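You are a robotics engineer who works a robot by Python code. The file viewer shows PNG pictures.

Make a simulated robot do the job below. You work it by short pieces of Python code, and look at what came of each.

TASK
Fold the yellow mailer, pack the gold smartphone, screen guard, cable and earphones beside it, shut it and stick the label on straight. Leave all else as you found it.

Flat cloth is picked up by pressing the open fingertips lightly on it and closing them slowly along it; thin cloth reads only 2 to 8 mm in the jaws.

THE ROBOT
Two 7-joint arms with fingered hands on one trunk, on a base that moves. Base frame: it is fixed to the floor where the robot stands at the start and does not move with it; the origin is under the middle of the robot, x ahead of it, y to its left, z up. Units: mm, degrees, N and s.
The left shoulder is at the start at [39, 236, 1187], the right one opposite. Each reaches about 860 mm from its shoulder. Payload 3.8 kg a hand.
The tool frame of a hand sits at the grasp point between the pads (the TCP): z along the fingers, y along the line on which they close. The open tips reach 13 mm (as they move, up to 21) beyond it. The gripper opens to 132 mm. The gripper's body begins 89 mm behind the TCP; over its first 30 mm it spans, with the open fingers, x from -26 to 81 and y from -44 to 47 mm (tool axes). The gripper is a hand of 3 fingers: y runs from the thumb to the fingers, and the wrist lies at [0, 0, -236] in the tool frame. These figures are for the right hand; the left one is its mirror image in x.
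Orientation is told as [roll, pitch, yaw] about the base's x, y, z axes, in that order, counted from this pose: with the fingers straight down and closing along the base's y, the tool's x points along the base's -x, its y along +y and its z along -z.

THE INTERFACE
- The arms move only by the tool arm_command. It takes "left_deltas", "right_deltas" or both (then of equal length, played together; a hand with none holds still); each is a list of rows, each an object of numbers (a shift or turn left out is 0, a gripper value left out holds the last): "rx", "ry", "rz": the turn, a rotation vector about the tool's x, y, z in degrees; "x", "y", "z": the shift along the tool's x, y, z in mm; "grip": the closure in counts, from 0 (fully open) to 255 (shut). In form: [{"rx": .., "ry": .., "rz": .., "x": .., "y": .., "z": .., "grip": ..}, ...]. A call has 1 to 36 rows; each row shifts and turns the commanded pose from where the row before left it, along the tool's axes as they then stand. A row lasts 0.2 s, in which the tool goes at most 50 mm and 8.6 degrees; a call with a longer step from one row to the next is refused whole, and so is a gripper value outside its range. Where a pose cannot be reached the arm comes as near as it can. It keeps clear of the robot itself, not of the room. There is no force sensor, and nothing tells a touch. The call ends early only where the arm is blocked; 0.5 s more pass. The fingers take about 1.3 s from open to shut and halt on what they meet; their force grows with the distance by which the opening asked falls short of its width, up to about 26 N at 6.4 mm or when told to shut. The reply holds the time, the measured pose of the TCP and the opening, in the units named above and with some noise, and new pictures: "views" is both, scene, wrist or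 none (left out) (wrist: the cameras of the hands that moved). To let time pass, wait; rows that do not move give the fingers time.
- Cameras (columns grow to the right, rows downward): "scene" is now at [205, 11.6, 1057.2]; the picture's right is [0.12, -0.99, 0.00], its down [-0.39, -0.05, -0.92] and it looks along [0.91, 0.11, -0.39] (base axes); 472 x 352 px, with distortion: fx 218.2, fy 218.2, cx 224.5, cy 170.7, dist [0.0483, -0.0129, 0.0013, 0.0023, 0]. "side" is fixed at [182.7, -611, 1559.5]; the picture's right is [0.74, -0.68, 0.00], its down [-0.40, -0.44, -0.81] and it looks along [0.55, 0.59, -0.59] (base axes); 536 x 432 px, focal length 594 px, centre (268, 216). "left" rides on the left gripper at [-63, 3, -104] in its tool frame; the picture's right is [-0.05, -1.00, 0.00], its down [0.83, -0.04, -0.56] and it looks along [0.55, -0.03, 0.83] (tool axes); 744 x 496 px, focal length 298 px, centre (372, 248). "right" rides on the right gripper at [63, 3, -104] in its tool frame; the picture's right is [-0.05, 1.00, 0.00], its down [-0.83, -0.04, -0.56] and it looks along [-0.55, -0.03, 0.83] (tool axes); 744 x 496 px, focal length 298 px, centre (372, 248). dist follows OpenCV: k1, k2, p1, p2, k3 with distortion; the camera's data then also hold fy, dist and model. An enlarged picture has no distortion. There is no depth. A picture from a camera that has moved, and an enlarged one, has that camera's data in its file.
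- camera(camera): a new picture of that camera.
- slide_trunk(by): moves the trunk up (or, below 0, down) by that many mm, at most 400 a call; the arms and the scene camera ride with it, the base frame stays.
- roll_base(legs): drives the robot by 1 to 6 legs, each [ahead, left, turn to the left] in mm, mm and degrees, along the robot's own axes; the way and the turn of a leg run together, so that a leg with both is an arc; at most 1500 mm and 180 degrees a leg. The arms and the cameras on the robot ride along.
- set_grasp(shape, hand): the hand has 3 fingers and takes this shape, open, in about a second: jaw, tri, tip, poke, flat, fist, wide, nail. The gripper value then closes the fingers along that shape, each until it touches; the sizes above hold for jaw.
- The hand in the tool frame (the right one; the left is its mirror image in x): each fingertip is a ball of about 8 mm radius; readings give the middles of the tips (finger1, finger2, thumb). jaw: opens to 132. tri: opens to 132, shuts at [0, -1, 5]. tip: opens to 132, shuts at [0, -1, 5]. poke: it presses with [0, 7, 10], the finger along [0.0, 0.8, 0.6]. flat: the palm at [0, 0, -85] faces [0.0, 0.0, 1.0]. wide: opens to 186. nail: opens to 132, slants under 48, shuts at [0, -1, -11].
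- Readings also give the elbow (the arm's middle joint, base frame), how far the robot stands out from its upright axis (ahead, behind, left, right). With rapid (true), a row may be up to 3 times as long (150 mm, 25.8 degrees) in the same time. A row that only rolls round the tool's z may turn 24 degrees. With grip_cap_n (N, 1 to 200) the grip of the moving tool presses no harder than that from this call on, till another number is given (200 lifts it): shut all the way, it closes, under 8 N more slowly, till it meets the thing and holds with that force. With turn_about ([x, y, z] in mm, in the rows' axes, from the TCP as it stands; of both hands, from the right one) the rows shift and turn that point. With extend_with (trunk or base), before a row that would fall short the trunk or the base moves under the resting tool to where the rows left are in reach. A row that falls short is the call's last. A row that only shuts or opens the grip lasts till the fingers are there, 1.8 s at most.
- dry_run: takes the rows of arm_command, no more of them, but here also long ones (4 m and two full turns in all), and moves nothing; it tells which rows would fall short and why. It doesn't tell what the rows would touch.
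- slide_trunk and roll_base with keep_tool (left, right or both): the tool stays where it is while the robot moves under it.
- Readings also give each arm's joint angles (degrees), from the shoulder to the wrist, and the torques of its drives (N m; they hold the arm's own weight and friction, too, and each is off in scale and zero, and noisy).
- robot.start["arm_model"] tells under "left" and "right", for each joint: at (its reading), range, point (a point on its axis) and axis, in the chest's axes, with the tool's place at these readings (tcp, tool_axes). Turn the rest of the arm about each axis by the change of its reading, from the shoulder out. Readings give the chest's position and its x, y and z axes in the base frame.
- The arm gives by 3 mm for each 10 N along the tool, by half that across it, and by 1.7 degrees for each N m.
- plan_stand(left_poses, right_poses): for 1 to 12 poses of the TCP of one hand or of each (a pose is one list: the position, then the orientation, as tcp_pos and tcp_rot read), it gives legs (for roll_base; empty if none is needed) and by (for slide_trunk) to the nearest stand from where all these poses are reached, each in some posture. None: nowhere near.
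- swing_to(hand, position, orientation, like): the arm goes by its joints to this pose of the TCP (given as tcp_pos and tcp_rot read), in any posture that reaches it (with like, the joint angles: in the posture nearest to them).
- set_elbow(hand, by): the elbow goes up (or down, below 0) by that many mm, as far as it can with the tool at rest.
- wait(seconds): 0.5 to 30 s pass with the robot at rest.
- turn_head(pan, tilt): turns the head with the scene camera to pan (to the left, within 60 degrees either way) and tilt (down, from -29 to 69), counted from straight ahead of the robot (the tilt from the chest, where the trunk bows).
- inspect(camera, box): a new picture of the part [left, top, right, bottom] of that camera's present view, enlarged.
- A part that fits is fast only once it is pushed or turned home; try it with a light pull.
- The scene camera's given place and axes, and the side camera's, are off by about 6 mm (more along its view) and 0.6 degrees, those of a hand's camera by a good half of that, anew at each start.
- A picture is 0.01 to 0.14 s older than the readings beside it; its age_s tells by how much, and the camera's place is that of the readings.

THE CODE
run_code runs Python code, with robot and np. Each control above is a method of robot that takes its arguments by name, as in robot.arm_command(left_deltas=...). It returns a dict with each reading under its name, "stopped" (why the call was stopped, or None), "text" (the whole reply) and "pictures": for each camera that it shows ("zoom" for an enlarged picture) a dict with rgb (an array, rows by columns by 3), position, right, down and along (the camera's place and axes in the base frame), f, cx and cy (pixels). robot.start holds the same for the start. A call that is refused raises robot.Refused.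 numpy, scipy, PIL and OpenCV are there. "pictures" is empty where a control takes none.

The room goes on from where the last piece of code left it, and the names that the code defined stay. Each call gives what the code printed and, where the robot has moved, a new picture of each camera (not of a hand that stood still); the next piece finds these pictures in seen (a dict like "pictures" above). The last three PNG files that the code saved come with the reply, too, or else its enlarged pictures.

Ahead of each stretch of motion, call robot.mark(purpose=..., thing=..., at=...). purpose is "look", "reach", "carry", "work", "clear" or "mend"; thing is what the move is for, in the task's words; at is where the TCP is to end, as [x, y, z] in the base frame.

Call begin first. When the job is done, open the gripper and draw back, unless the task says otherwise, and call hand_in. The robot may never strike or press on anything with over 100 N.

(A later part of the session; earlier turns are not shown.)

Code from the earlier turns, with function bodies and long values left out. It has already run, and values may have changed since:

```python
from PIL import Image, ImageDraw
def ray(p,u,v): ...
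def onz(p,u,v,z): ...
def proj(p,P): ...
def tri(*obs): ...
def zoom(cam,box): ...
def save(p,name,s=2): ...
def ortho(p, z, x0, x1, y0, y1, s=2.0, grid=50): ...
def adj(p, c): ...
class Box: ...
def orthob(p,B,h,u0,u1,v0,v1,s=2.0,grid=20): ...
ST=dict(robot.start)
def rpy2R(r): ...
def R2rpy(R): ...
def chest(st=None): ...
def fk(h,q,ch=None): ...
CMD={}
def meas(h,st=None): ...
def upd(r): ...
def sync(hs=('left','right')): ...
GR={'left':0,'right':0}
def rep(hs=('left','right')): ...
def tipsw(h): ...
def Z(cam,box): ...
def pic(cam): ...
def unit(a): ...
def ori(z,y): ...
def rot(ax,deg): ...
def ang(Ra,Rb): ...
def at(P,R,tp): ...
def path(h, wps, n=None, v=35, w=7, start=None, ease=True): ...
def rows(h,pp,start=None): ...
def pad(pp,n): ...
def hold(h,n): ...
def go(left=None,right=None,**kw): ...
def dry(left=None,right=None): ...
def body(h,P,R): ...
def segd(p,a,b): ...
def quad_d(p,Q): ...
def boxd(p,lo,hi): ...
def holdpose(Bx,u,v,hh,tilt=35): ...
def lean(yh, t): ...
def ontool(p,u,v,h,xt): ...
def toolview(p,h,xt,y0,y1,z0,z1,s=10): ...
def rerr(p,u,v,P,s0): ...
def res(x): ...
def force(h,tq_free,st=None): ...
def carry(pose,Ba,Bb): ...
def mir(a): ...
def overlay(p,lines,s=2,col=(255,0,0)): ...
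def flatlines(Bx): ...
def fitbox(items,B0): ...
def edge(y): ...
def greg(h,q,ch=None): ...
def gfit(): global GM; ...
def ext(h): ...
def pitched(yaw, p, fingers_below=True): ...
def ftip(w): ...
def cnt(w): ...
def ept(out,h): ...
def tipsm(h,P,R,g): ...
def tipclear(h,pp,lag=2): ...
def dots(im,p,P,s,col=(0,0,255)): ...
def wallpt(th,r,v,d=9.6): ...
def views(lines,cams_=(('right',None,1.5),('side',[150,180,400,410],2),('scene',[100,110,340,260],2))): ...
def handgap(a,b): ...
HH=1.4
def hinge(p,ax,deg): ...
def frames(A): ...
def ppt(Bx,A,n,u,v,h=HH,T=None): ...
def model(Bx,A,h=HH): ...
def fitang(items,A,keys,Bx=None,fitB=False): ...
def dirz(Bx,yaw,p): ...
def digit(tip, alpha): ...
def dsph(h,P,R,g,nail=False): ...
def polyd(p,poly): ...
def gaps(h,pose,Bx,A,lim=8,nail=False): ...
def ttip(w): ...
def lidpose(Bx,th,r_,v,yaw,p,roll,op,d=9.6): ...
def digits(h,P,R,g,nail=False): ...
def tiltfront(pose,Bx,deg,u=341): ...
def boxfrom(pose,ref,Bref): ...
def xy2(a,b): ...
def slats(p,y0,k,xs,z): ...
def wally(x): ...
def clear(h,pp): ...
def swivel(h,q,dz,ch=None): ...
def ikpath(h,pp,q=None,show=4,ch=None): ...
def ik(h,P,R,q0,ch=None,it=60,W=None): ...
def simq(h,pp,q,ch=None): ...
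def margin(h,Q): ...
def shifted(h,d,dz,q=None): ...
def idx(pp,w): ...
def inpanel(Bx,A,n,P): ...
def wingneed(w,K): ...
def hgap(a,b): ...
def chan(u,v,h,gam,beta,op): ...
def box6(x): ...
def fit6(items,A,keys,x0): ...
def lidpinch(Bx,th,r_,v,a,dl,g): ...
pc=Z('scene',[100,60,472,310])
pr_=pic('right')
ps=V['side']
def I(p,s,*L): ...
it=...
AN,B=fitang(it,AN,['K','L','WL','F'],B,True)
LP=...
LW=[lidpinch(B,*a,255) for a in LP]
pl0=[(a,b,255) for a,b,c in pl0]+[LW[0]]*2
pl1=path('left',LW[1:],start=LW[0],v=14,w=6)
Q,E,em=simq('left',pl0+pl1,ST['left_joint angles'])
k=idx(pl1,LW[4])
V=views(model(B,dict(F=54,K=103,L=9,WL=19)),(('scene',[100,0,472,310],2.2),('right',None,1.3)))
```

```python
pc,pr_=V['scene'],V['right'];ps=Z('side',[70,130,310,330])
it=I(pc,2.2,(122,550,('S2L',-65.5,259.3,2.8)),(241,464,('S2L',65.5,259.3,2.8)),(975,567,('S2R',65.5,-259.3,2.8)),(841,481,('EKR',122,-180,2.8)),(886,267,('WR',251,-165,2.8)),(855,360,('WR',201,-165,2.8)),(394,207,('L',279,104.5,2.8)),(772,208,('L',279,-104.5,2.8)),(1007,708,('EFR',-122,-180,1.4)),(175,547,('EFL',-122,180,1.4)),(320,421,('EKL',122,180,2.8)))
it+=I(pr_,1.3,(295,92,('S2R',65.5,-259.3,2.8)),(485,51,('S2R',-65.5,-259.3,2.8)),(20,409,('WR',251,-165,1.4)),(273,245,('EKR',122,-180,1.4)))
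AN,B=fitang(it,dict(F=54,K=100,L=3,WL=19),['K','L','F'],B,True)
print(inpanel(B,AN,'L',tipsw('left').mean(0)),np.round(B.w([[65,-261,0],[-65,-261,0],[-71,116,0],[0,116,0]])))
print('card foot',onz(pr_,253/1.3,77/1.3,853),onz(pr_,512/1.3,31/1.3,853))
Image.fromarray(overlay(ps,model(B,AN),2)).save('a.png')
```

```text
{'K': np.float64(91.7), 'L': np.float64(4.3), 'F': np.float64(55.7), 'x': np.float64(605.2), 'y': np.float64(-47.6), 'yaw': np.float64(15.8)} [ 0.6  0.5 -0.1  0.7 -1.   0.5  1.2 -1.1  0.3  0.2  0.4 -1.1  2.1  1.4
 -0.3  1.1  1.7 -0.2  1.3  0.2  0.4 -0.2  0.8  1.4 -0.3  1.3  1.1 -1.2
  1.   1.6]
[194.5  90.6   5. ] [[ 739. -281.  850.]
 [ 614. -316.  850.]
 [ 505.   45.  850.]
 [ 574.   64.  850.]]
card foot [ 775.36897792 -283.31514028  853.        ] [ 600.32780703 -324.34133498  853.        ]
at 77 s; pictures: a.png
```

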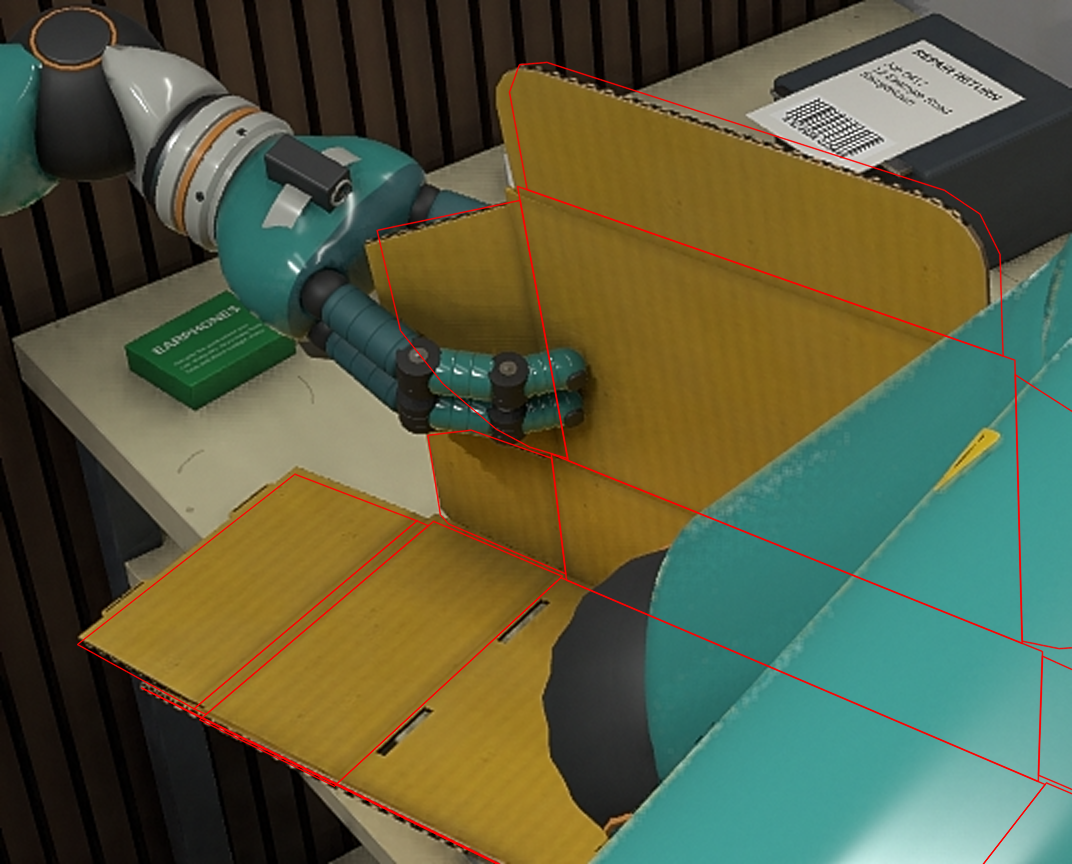

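```python
pc_=B.b(CMD['left'][0]+CMD['left'][1][:,2]*4.5);r0=np.hypot(pc_[0]-71,pc_[2]-HH);ph0=np.degrees(np.arctan2(pc_[2]-HH,pc_[0]-71));print(pc_,r0,ph0)
LP=[(112,r0-2,90,16,0),(128,r0-3.5,90,18,-7),(143,r0-4.5,90,20,-15),(157,r0-5,90,22,-22)]
LW=[lidpinch(B,*a,255) for a in LP]
for a,w in zip(LP,LW): print(a[0],gaps('left',w,B,dict(F=55,K=a[0]-4,L=9,WL=10),10))
pl1=path('left',LW,v=14,w=6)
Q,E,em=simq('left',pl1,ST['left_joint angles']);print([round(wally(e[0])-e[1]-50) for e in E[::2]],em,margin('left',Q))
print([gaps('right',(*CMD['right'],GR['right']),B,dict(F=54,K=K,L=8),25) for K in (120,135,155)])
k=idx(pl1,LW[1])+1
r=go(left=pl1[:k]);print(ext('left'))
V=views(model(B,dict(F=55,K=124,L=9,WL=15)),(('scene',[60,0,472,330],2.2),('side',[50,130,310,350],2)))
```

```text
[ 63.09126557  92.61176573 120.97423499] 119.83549454632427 93.78407662951813
112 {'L': (-1, 'f2 tip'), 'WL': (5, 'f1 dist')}
128 {'L': (-2, 'th tip'), 'WL': (-1, 'f2 prox')}
143 {'L': (-2, 'th tip'), 'WL': (-10, 'f2 prox')}
157 {'L': (-2, 'th tip'), 'EFL': (8, 'f2 mid'), 'WL': (-10, 'f1 prox')}
[62, 58, 56, 54, 52, 49] 0.0032852200058239005 (28, 4)
[{}, {'WR': (17, 'th dist')}, {}]
left tcp [582.1  43.1 951. ] rpy [-61.6, 50.4, 44.4] err [ 0.6 -0.6  4. ] rot err [-0.3 -0.2  0.4] w 0.0
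   tips [[-11.5, 7.3, 4.6], [12.0, 6.4, 4.1], [-0.3, -8.7, 4.0]] q [13.2, 62.3, -4.8, 104.5, -53.6, 53.3, -16.7] elbow [209.6, 323.4, 1016.5] tq [6.39, 11.81, 5.89, 2.79, -0.1, -0.04, 0.16]
[ 0.3 -1.   4. ]
at 79 s; pictures: scene, left, side, a.png, b.png
```

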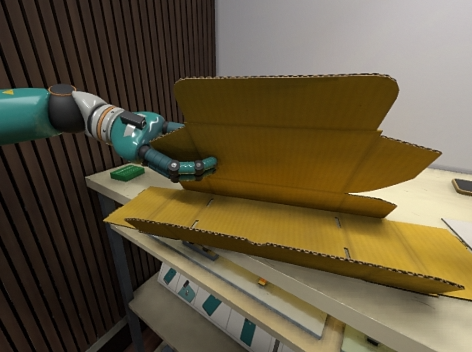

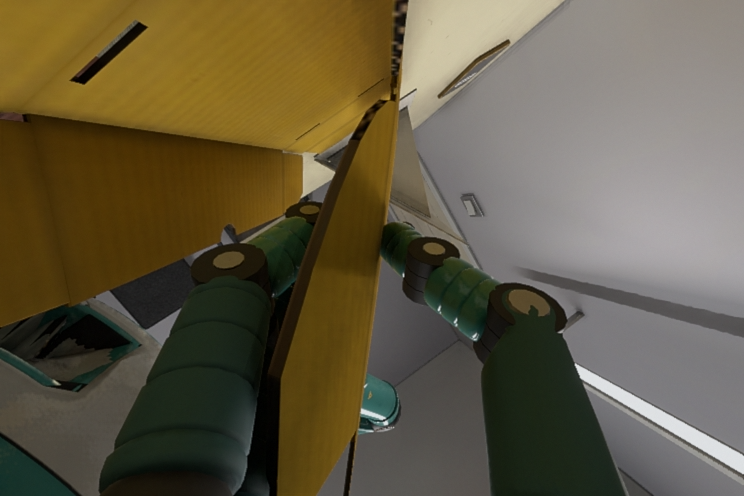

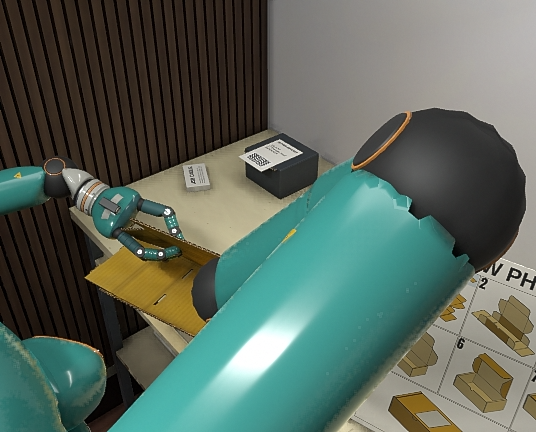

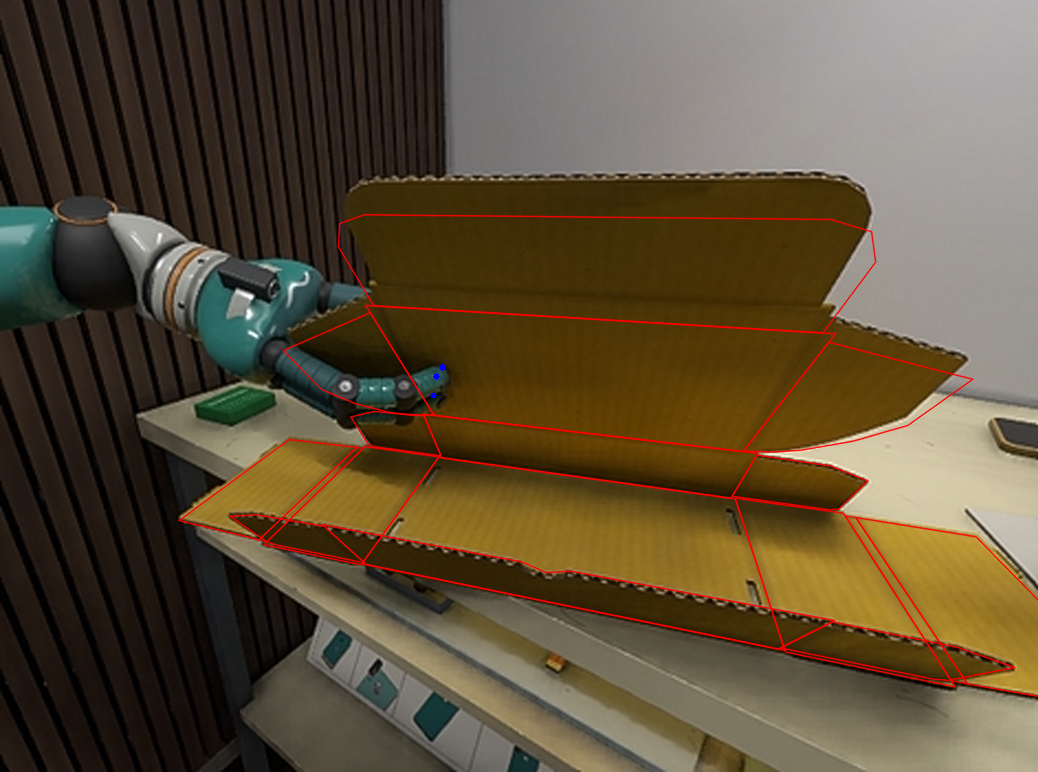

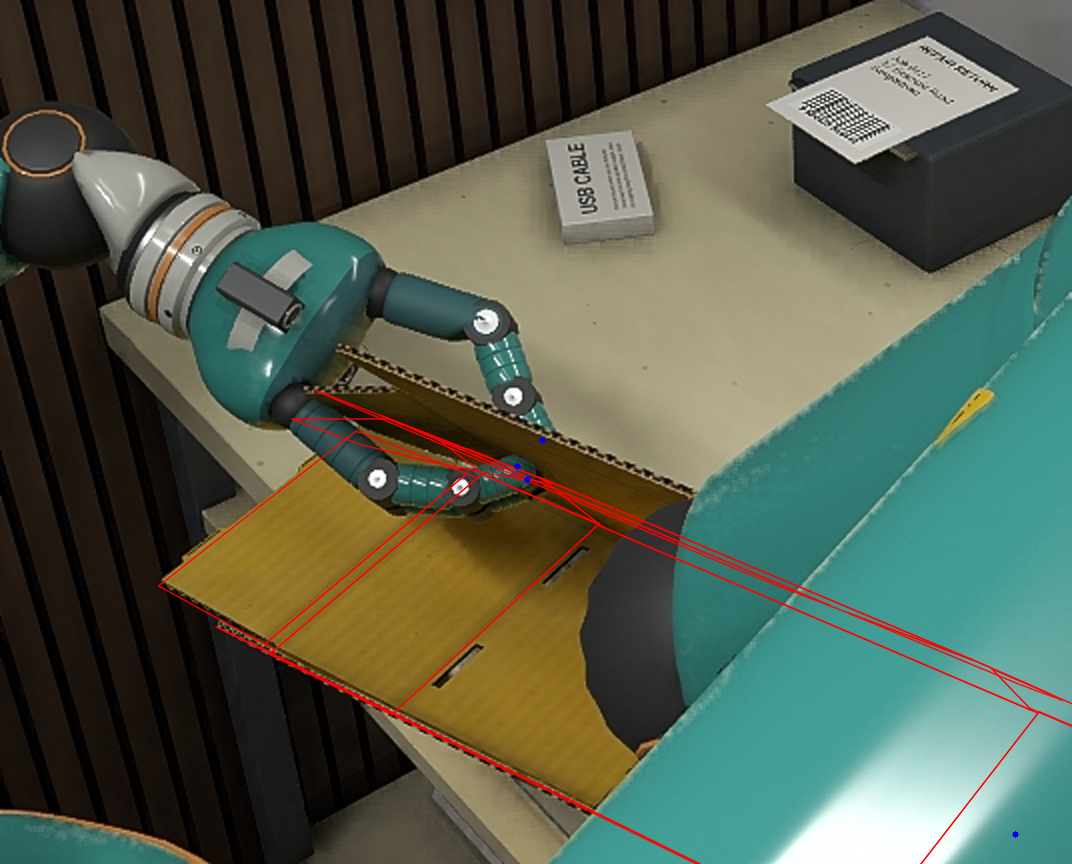

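```python
LP=[(143,r0-4,90,20,-15),(160,r0-4,90,24,-25)]
LW2=[lidpinch(B,*a,255) for a in LP]
print([gaps('left',w,B,dict(F=55,K=a[0]-1.5,L=3,WL=5),10) for a,w in zip(LP,LW2)])
pl=path('left',LW2,v=12,w=6);ikpath('left',pl,show=0)
r=go(left=pl);print(ext('left'))
V=views(model(B,dict(F=55,K=157,L=3,WL=8)),(('scene',[60,50,472,350],2.2),('side',[50,130,310,350],2)))
```

```text
[{'L': (-2, 'th tip'), 'WL': (-5, 'f2 prox')}, {'L': (-2, 'th tip'), 'EFL': (3, 'f2 mid'), 'WL': (-10, 'f1 prox')}]
left elbow-wall 34 forearm-card 507 max err 0.0
left tcp [543.9  31.8 899.2] rpy [-57.8, 17.6, 40.7] err [ 1.5 -0.3  5.8] rot err [-0.5 -1.2 -0. ] w 0.0
   tips [[-11.5, 6.2, 4.6], [11.7, 9.0, 5.4], [0.2, -12.4, 5.2]] q [4.6, 65.7, -6.7, 118.7, -77.7, 42.2, -27.6] elbow [170.2, 335.7, 1027.1] tq [1.63, 11.17, 2.81, 2.86, -0.29, 1.31, 0.24]
[ 5.  -1.3  8.1]
at 82 s; pictures: scene, left, side, a.png, b.png
```

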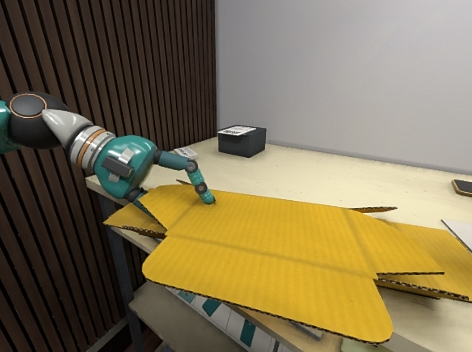

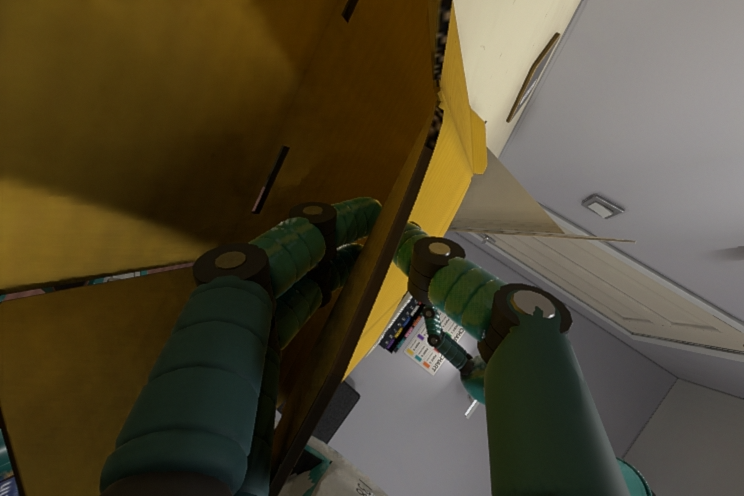

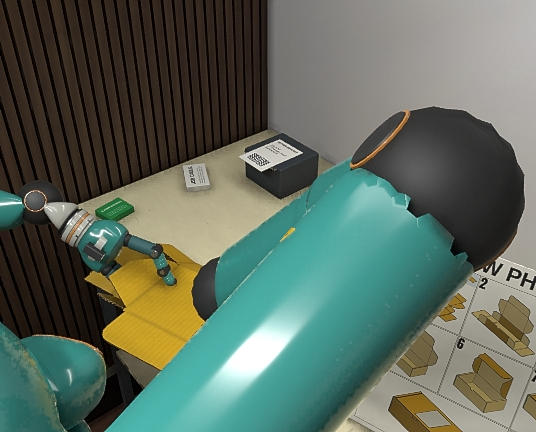

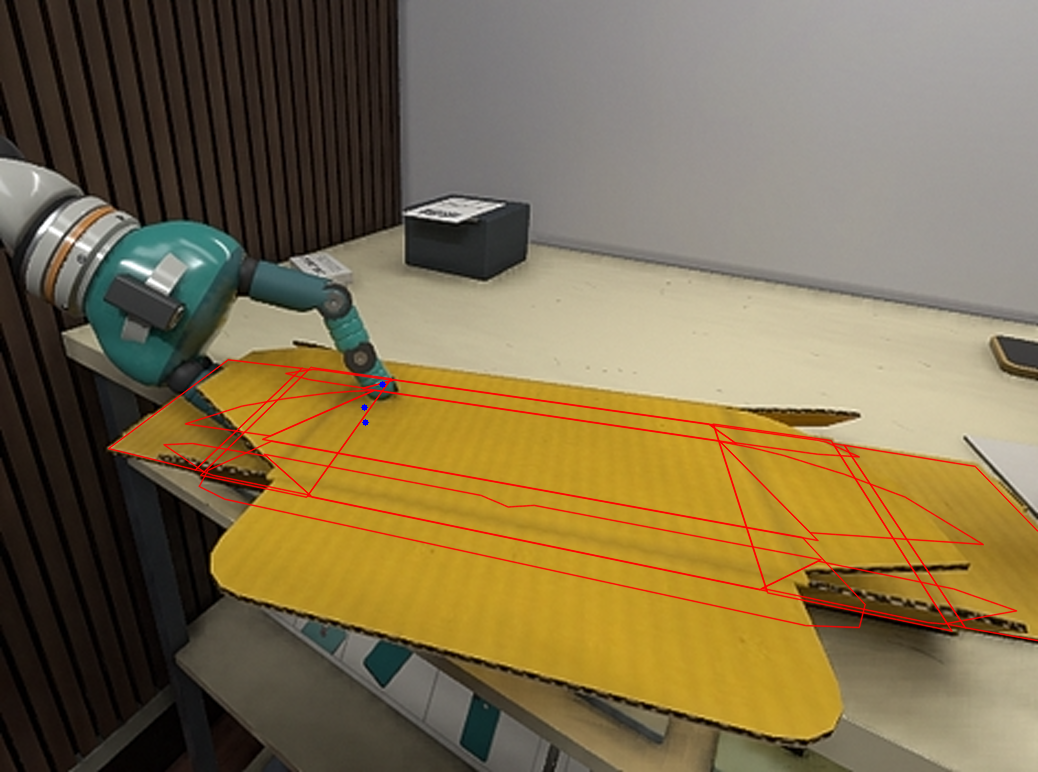

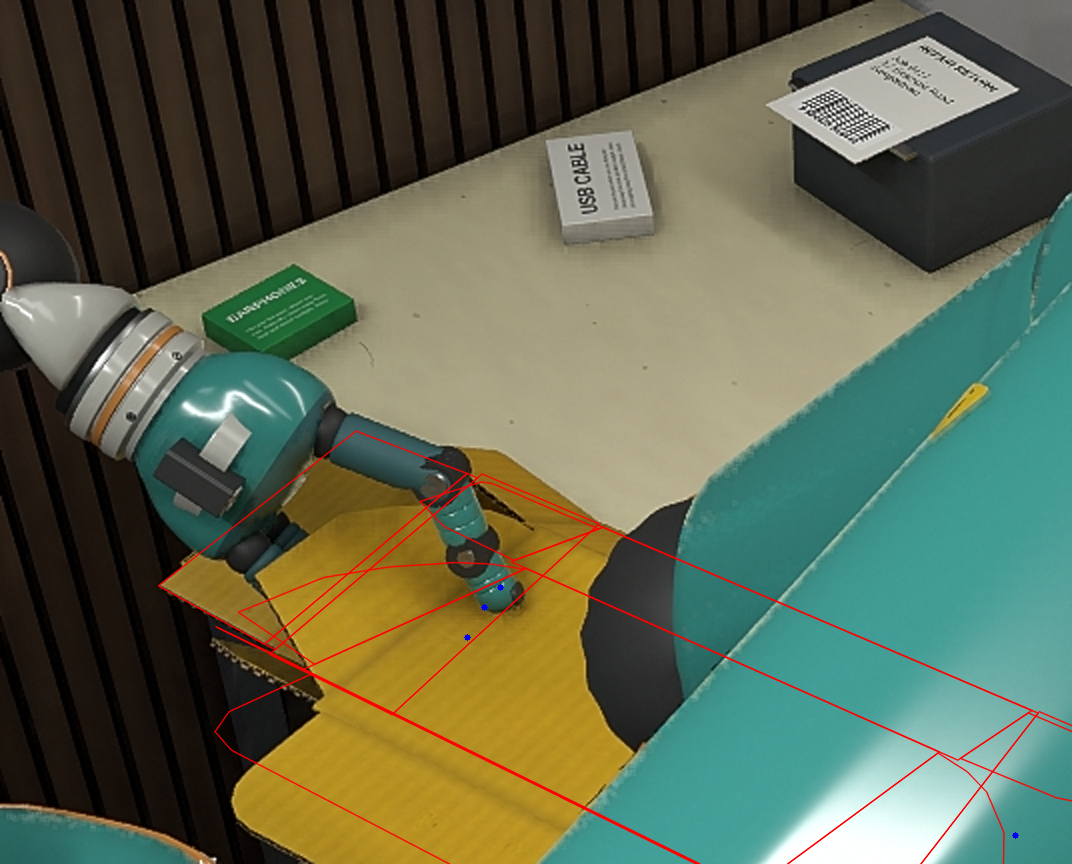

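```python
pc,ps=V['scene'],V['side'];pr_=pic('right');save(pr_,'a.png',1.5)
it=I(pc,2.2,(968,566,('WR',251,-165,0)),(860,413,('EKR',122,-180,0)),(1026,628,('EFR',-122,-180,1.4)),(157,459,('EFL',-122,180,1.4)),(806,572,('L',272,-104.5,0)),(108,448,('S2L',-65.5,259.3,2.8)),(975,464,('S2R',65.5,-259.3,2.8)))
it+=I(ps,2,(313,709,('L',279,104.5,0)),(470,478,('EKL',135,155,1.4)),(161,585,('S2L',-65.5,259.3,2.8)),(357,431,('S2L',65.5,259.3,2.8)))
AN2,B3=fitang(it,dict(F=45,K=135,L=45,WL=0),['K','L','F'],B,True)
z=Z('left',[360,0,520,190]);save(z,'b.png',1.3)
Image.fromarray(overlay(pc,model(B3,AN2),2.2)).save('c.png')
```

```text
{'K': np.float64(136.4), 'L': np.float64(42.9), 'F': np.float64(48.2), 'x': np.float64(605.6), 'y': np.float64(-49.4), 'yaw': np.float64(16.0)} [-1.2 -1.3  1.   3.3  0.7  0.6  1.7 -0.4 -2.7 -1.   0.6  0.2  1.3 -0.
  3.7  0.1 -3.9  0.9 -0.6  0.7 -0.2  0.1]
at 82 s; pictures: a.png, b.png, c.png
```

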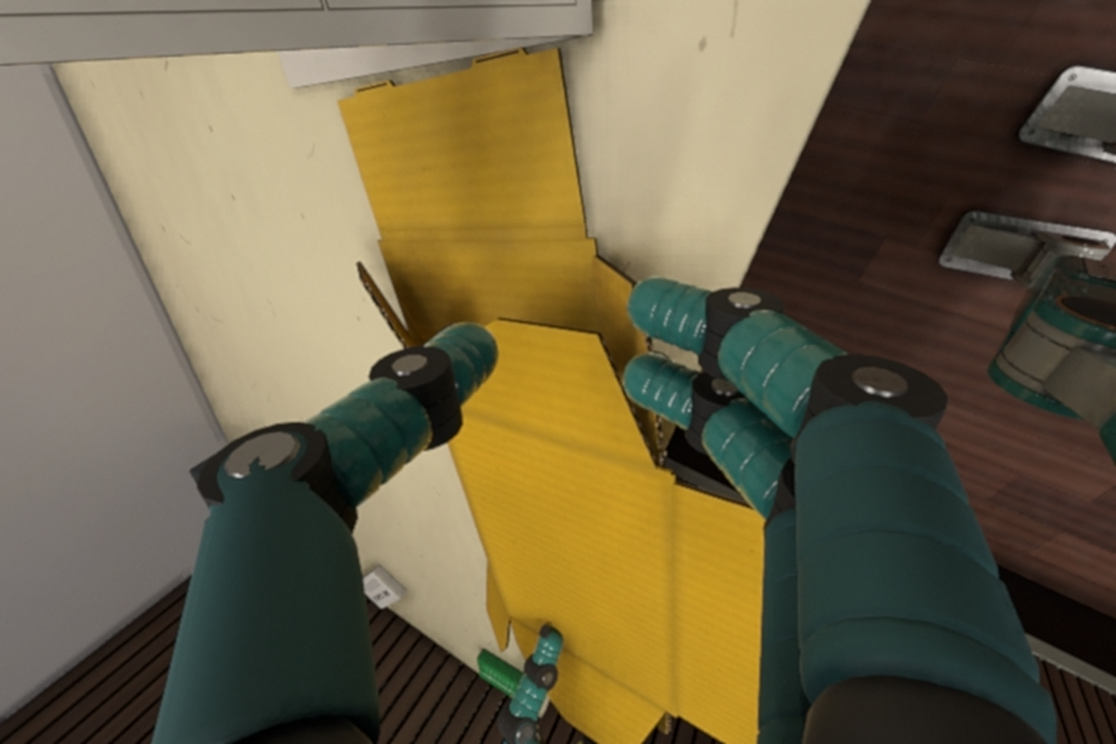

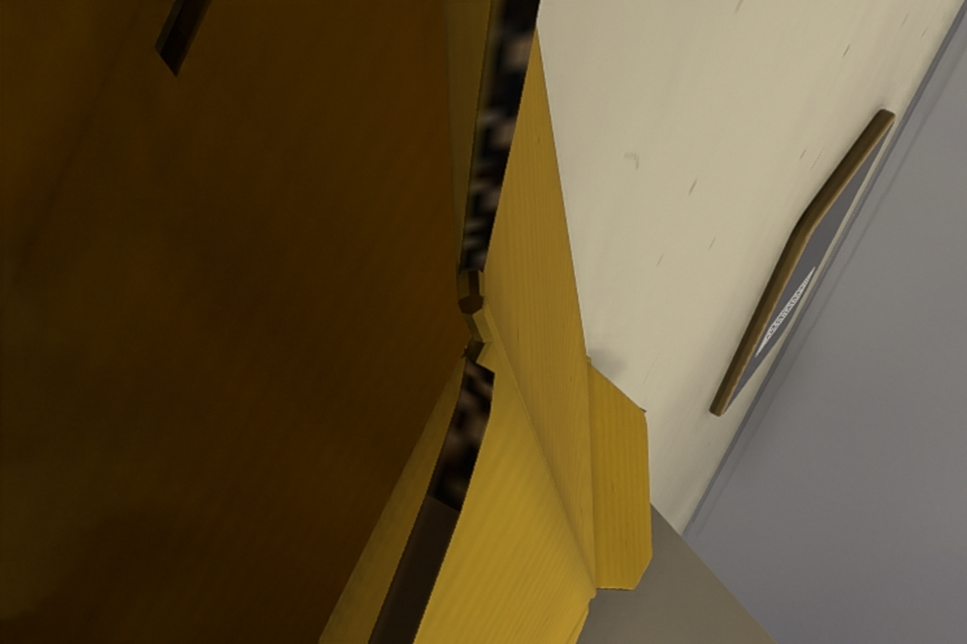

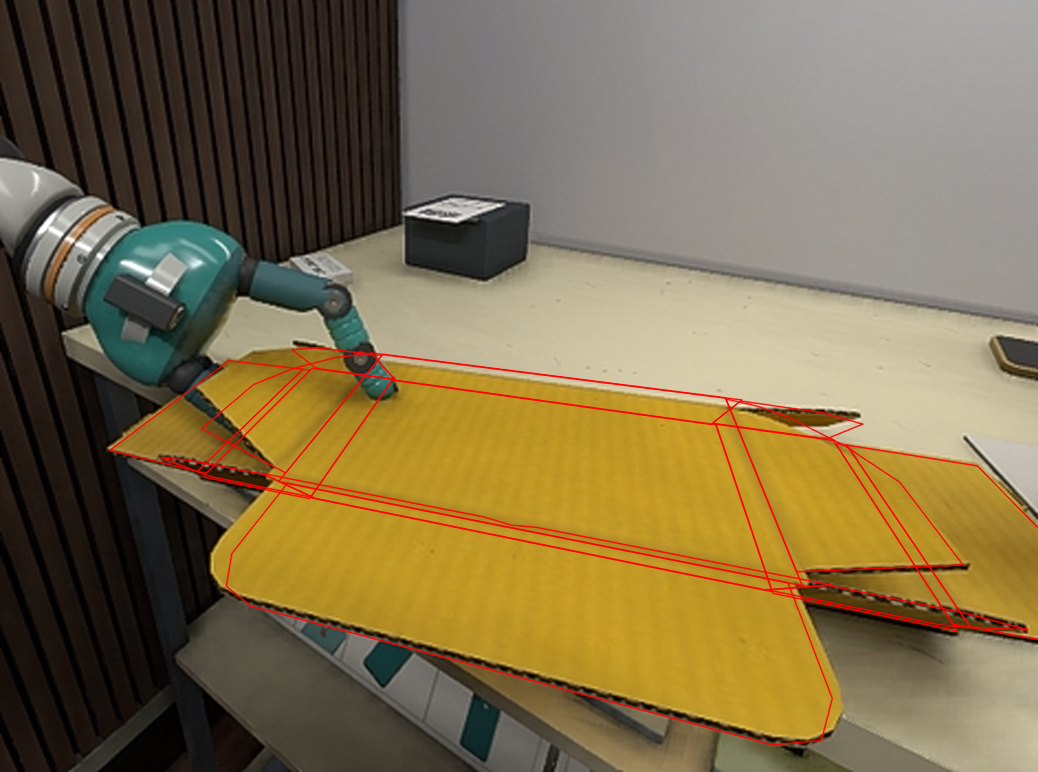

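```python
B=B3
pc_=B.b(tipsw('left')[2]);print(inpanel(B,dict(K=141,L=35),'L',tipsw('left')[2]))
w1=lidpinch(B,144,r0-2,91,20,-15,255)
r=go(left=path('left',[w1],v=12,w=5));print(ext('left'))
upd(robot.wait(seconds=8));print(ext('left'))
V=views(model(B,dict(F=52,K=138,L=10,WL=8)),(('scene',[60,50,472,350],2.2),))
```

```text
[188.4  86.   -7.2]
left tcp [555.6  35.  923.8] rpy [-61.3, 33.3, 40.2] err [ 0.1 -0.1  1.3] rot err [-0.  -0.3  0.1] w 0.0
   tips [[-11.5, 6.2, 4.6], [11.7, 9.0, 5.4], [0.2, -10.3, 4.0]] q [7.9, 62.6, -4.3, 111.5, -63.4, 50.1, -26.4] elbow [186.8, 325.7, 1016.4] tq [6.43, 10.99, 6.73, 3.24, 0.49, -0.03, 0.25]
[ 1.7 -1.8  0.7]
[ 1.4 -3.5  1.6]
at 91 s; pictures: scene, left, side, a.png
```

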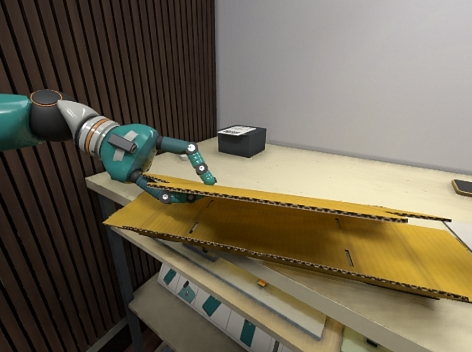

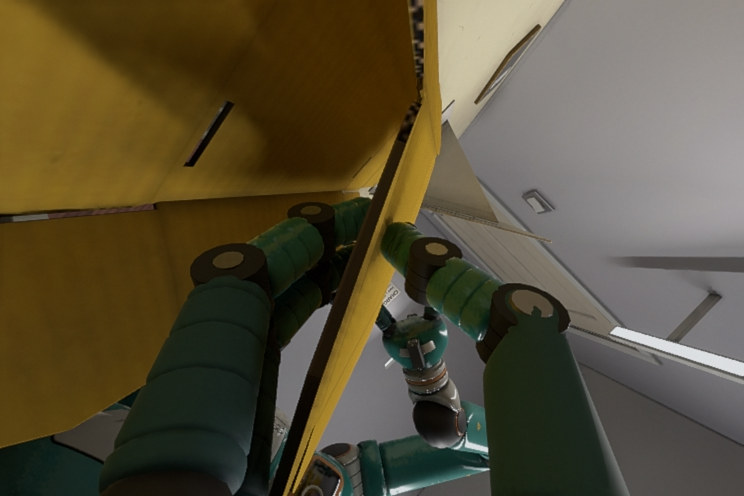

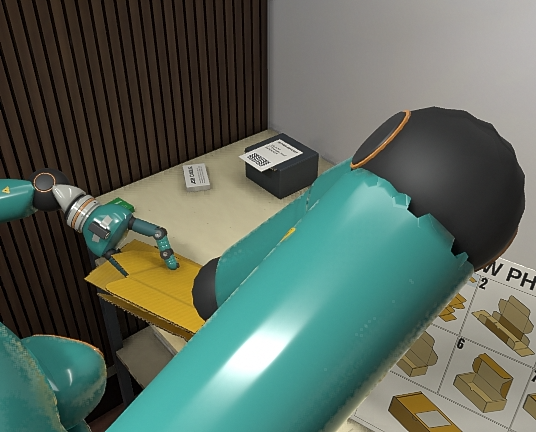

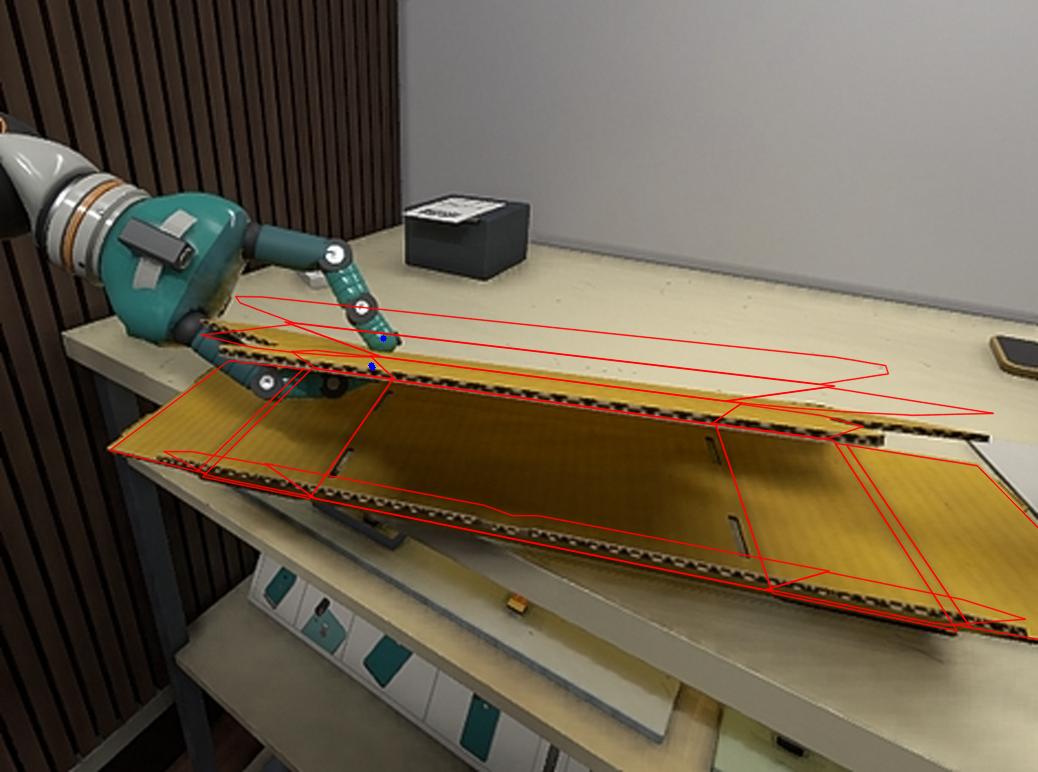

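```python
LP=[(128,114.5,91,18,-7),(110,114,91,16,0),(95,115,91,15,5),(84,116.5,91,14,8)]
LW=[lidpinch(B,*a,255) for a in LP]
pl=path('left',LW,v=14,w=6)
e=(LW[-1][0],LW[-1][1],cnt(70));pl+=[e]*2
ikpath('left',pl,show=0)
robot.mark(purpose='work',thing='yellow mailer back wall and lid',at=list(e[0]))
r=go(left=pl)
V=views(model(B,dict(F=47,K=75,L=12,WL=8)),(('scene',[60,0,472,330],2.2),('right',None,1.5),('left',None,1.3)))
```

```text
left elbow-wall 45 forearm-card 523 max err 0.0
left tcp [659.1  64.6 970.6] rpy [15.1, 74.8, 128.4] err [ 0.4 -0.4  2.2] rot err [ 0.1 -0.1  0. ] w 68.7
   tips [[-12.0, 42.2, 6.0], [11.8, 42.2, 5.3], [-0.3, -43.5, 4.0]] q [29.3, 63.0, -16.0, 86.4, -44.0, 56.6, 15.9] elbow [274.3, 313.8, 1034.5] tq [10.24, 12.15, 7.86, 3.18, 0.7, -0.12, 0.19]
at 96 s; pictures: scene, left, side, a.png, b.png, c.png
```

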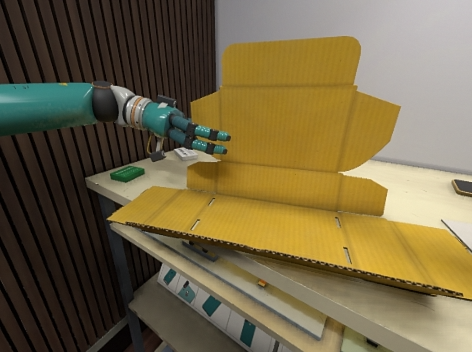

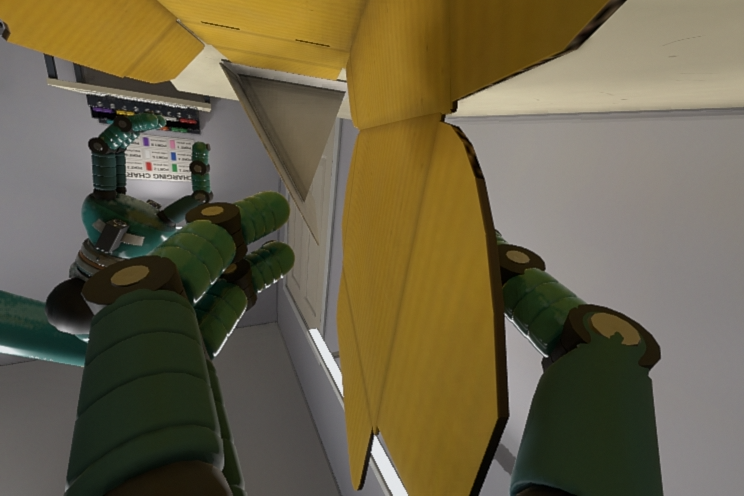

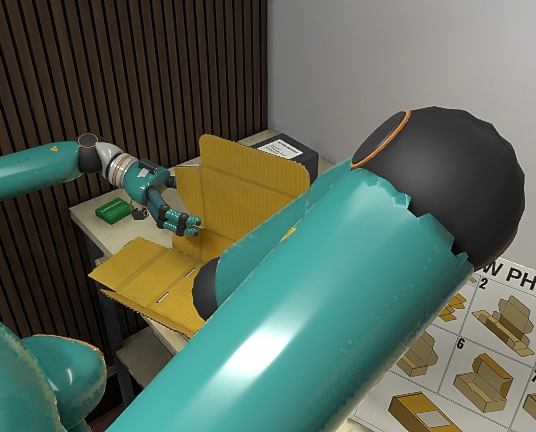

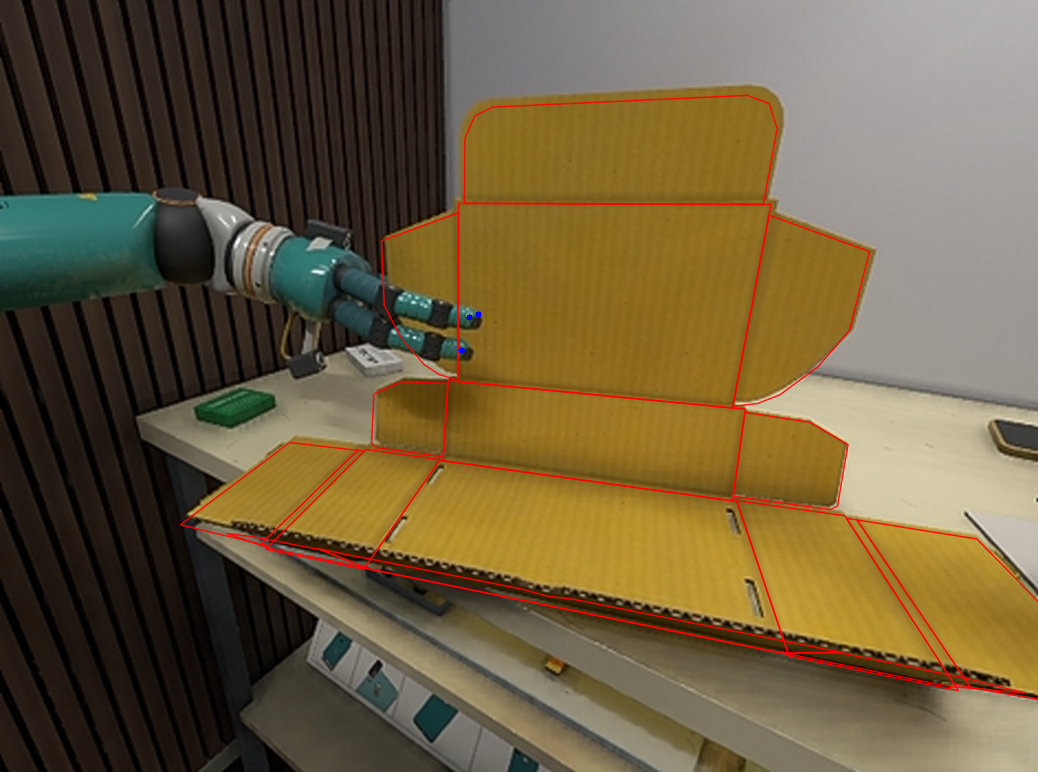

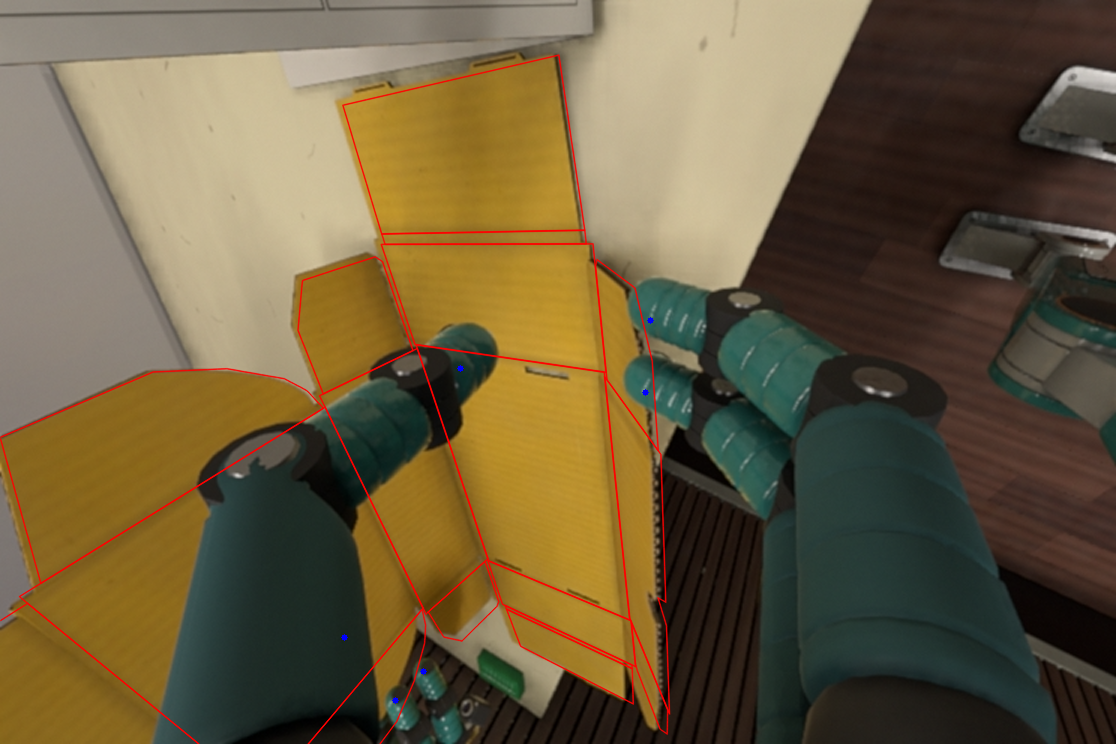

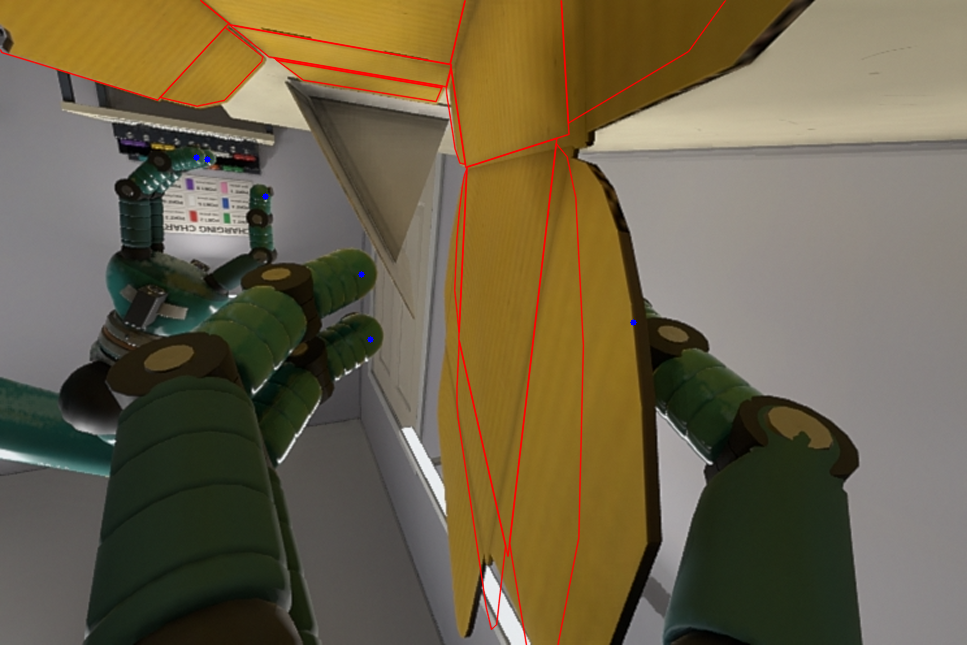

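```python
import inspect as _i
names=['sync','upd','rep','meas','tipsw','ext','path','hold','pad','go','dry','idx','cnt','ftip','ttip','at','ori','rot','pitched','lean','dirz','R2rpy','rpy2R','fk','ik','simq','margin','ikpath','swivel','shifted','chest','clear','gaps','dsph','digits','hgap','handgap','Box','frames','ppt','model','inpanel','wallpt','lidpose','lidpinch','carry','boxfrom','tiltfront','Z','pic','proj','onz','tri','ortho','orthob','overlay','dots','save','views','I','fitang','fit6','fitbox']
A={'F':48,'K':75,'L':12}
PV=views(model(B,A),(('left',None,1.5),('right',None,1.5),('scene',None,2.5)))
print(HH)
```

```text
1.4
at 96 s; pictures: a.png, b.png, c.png
```

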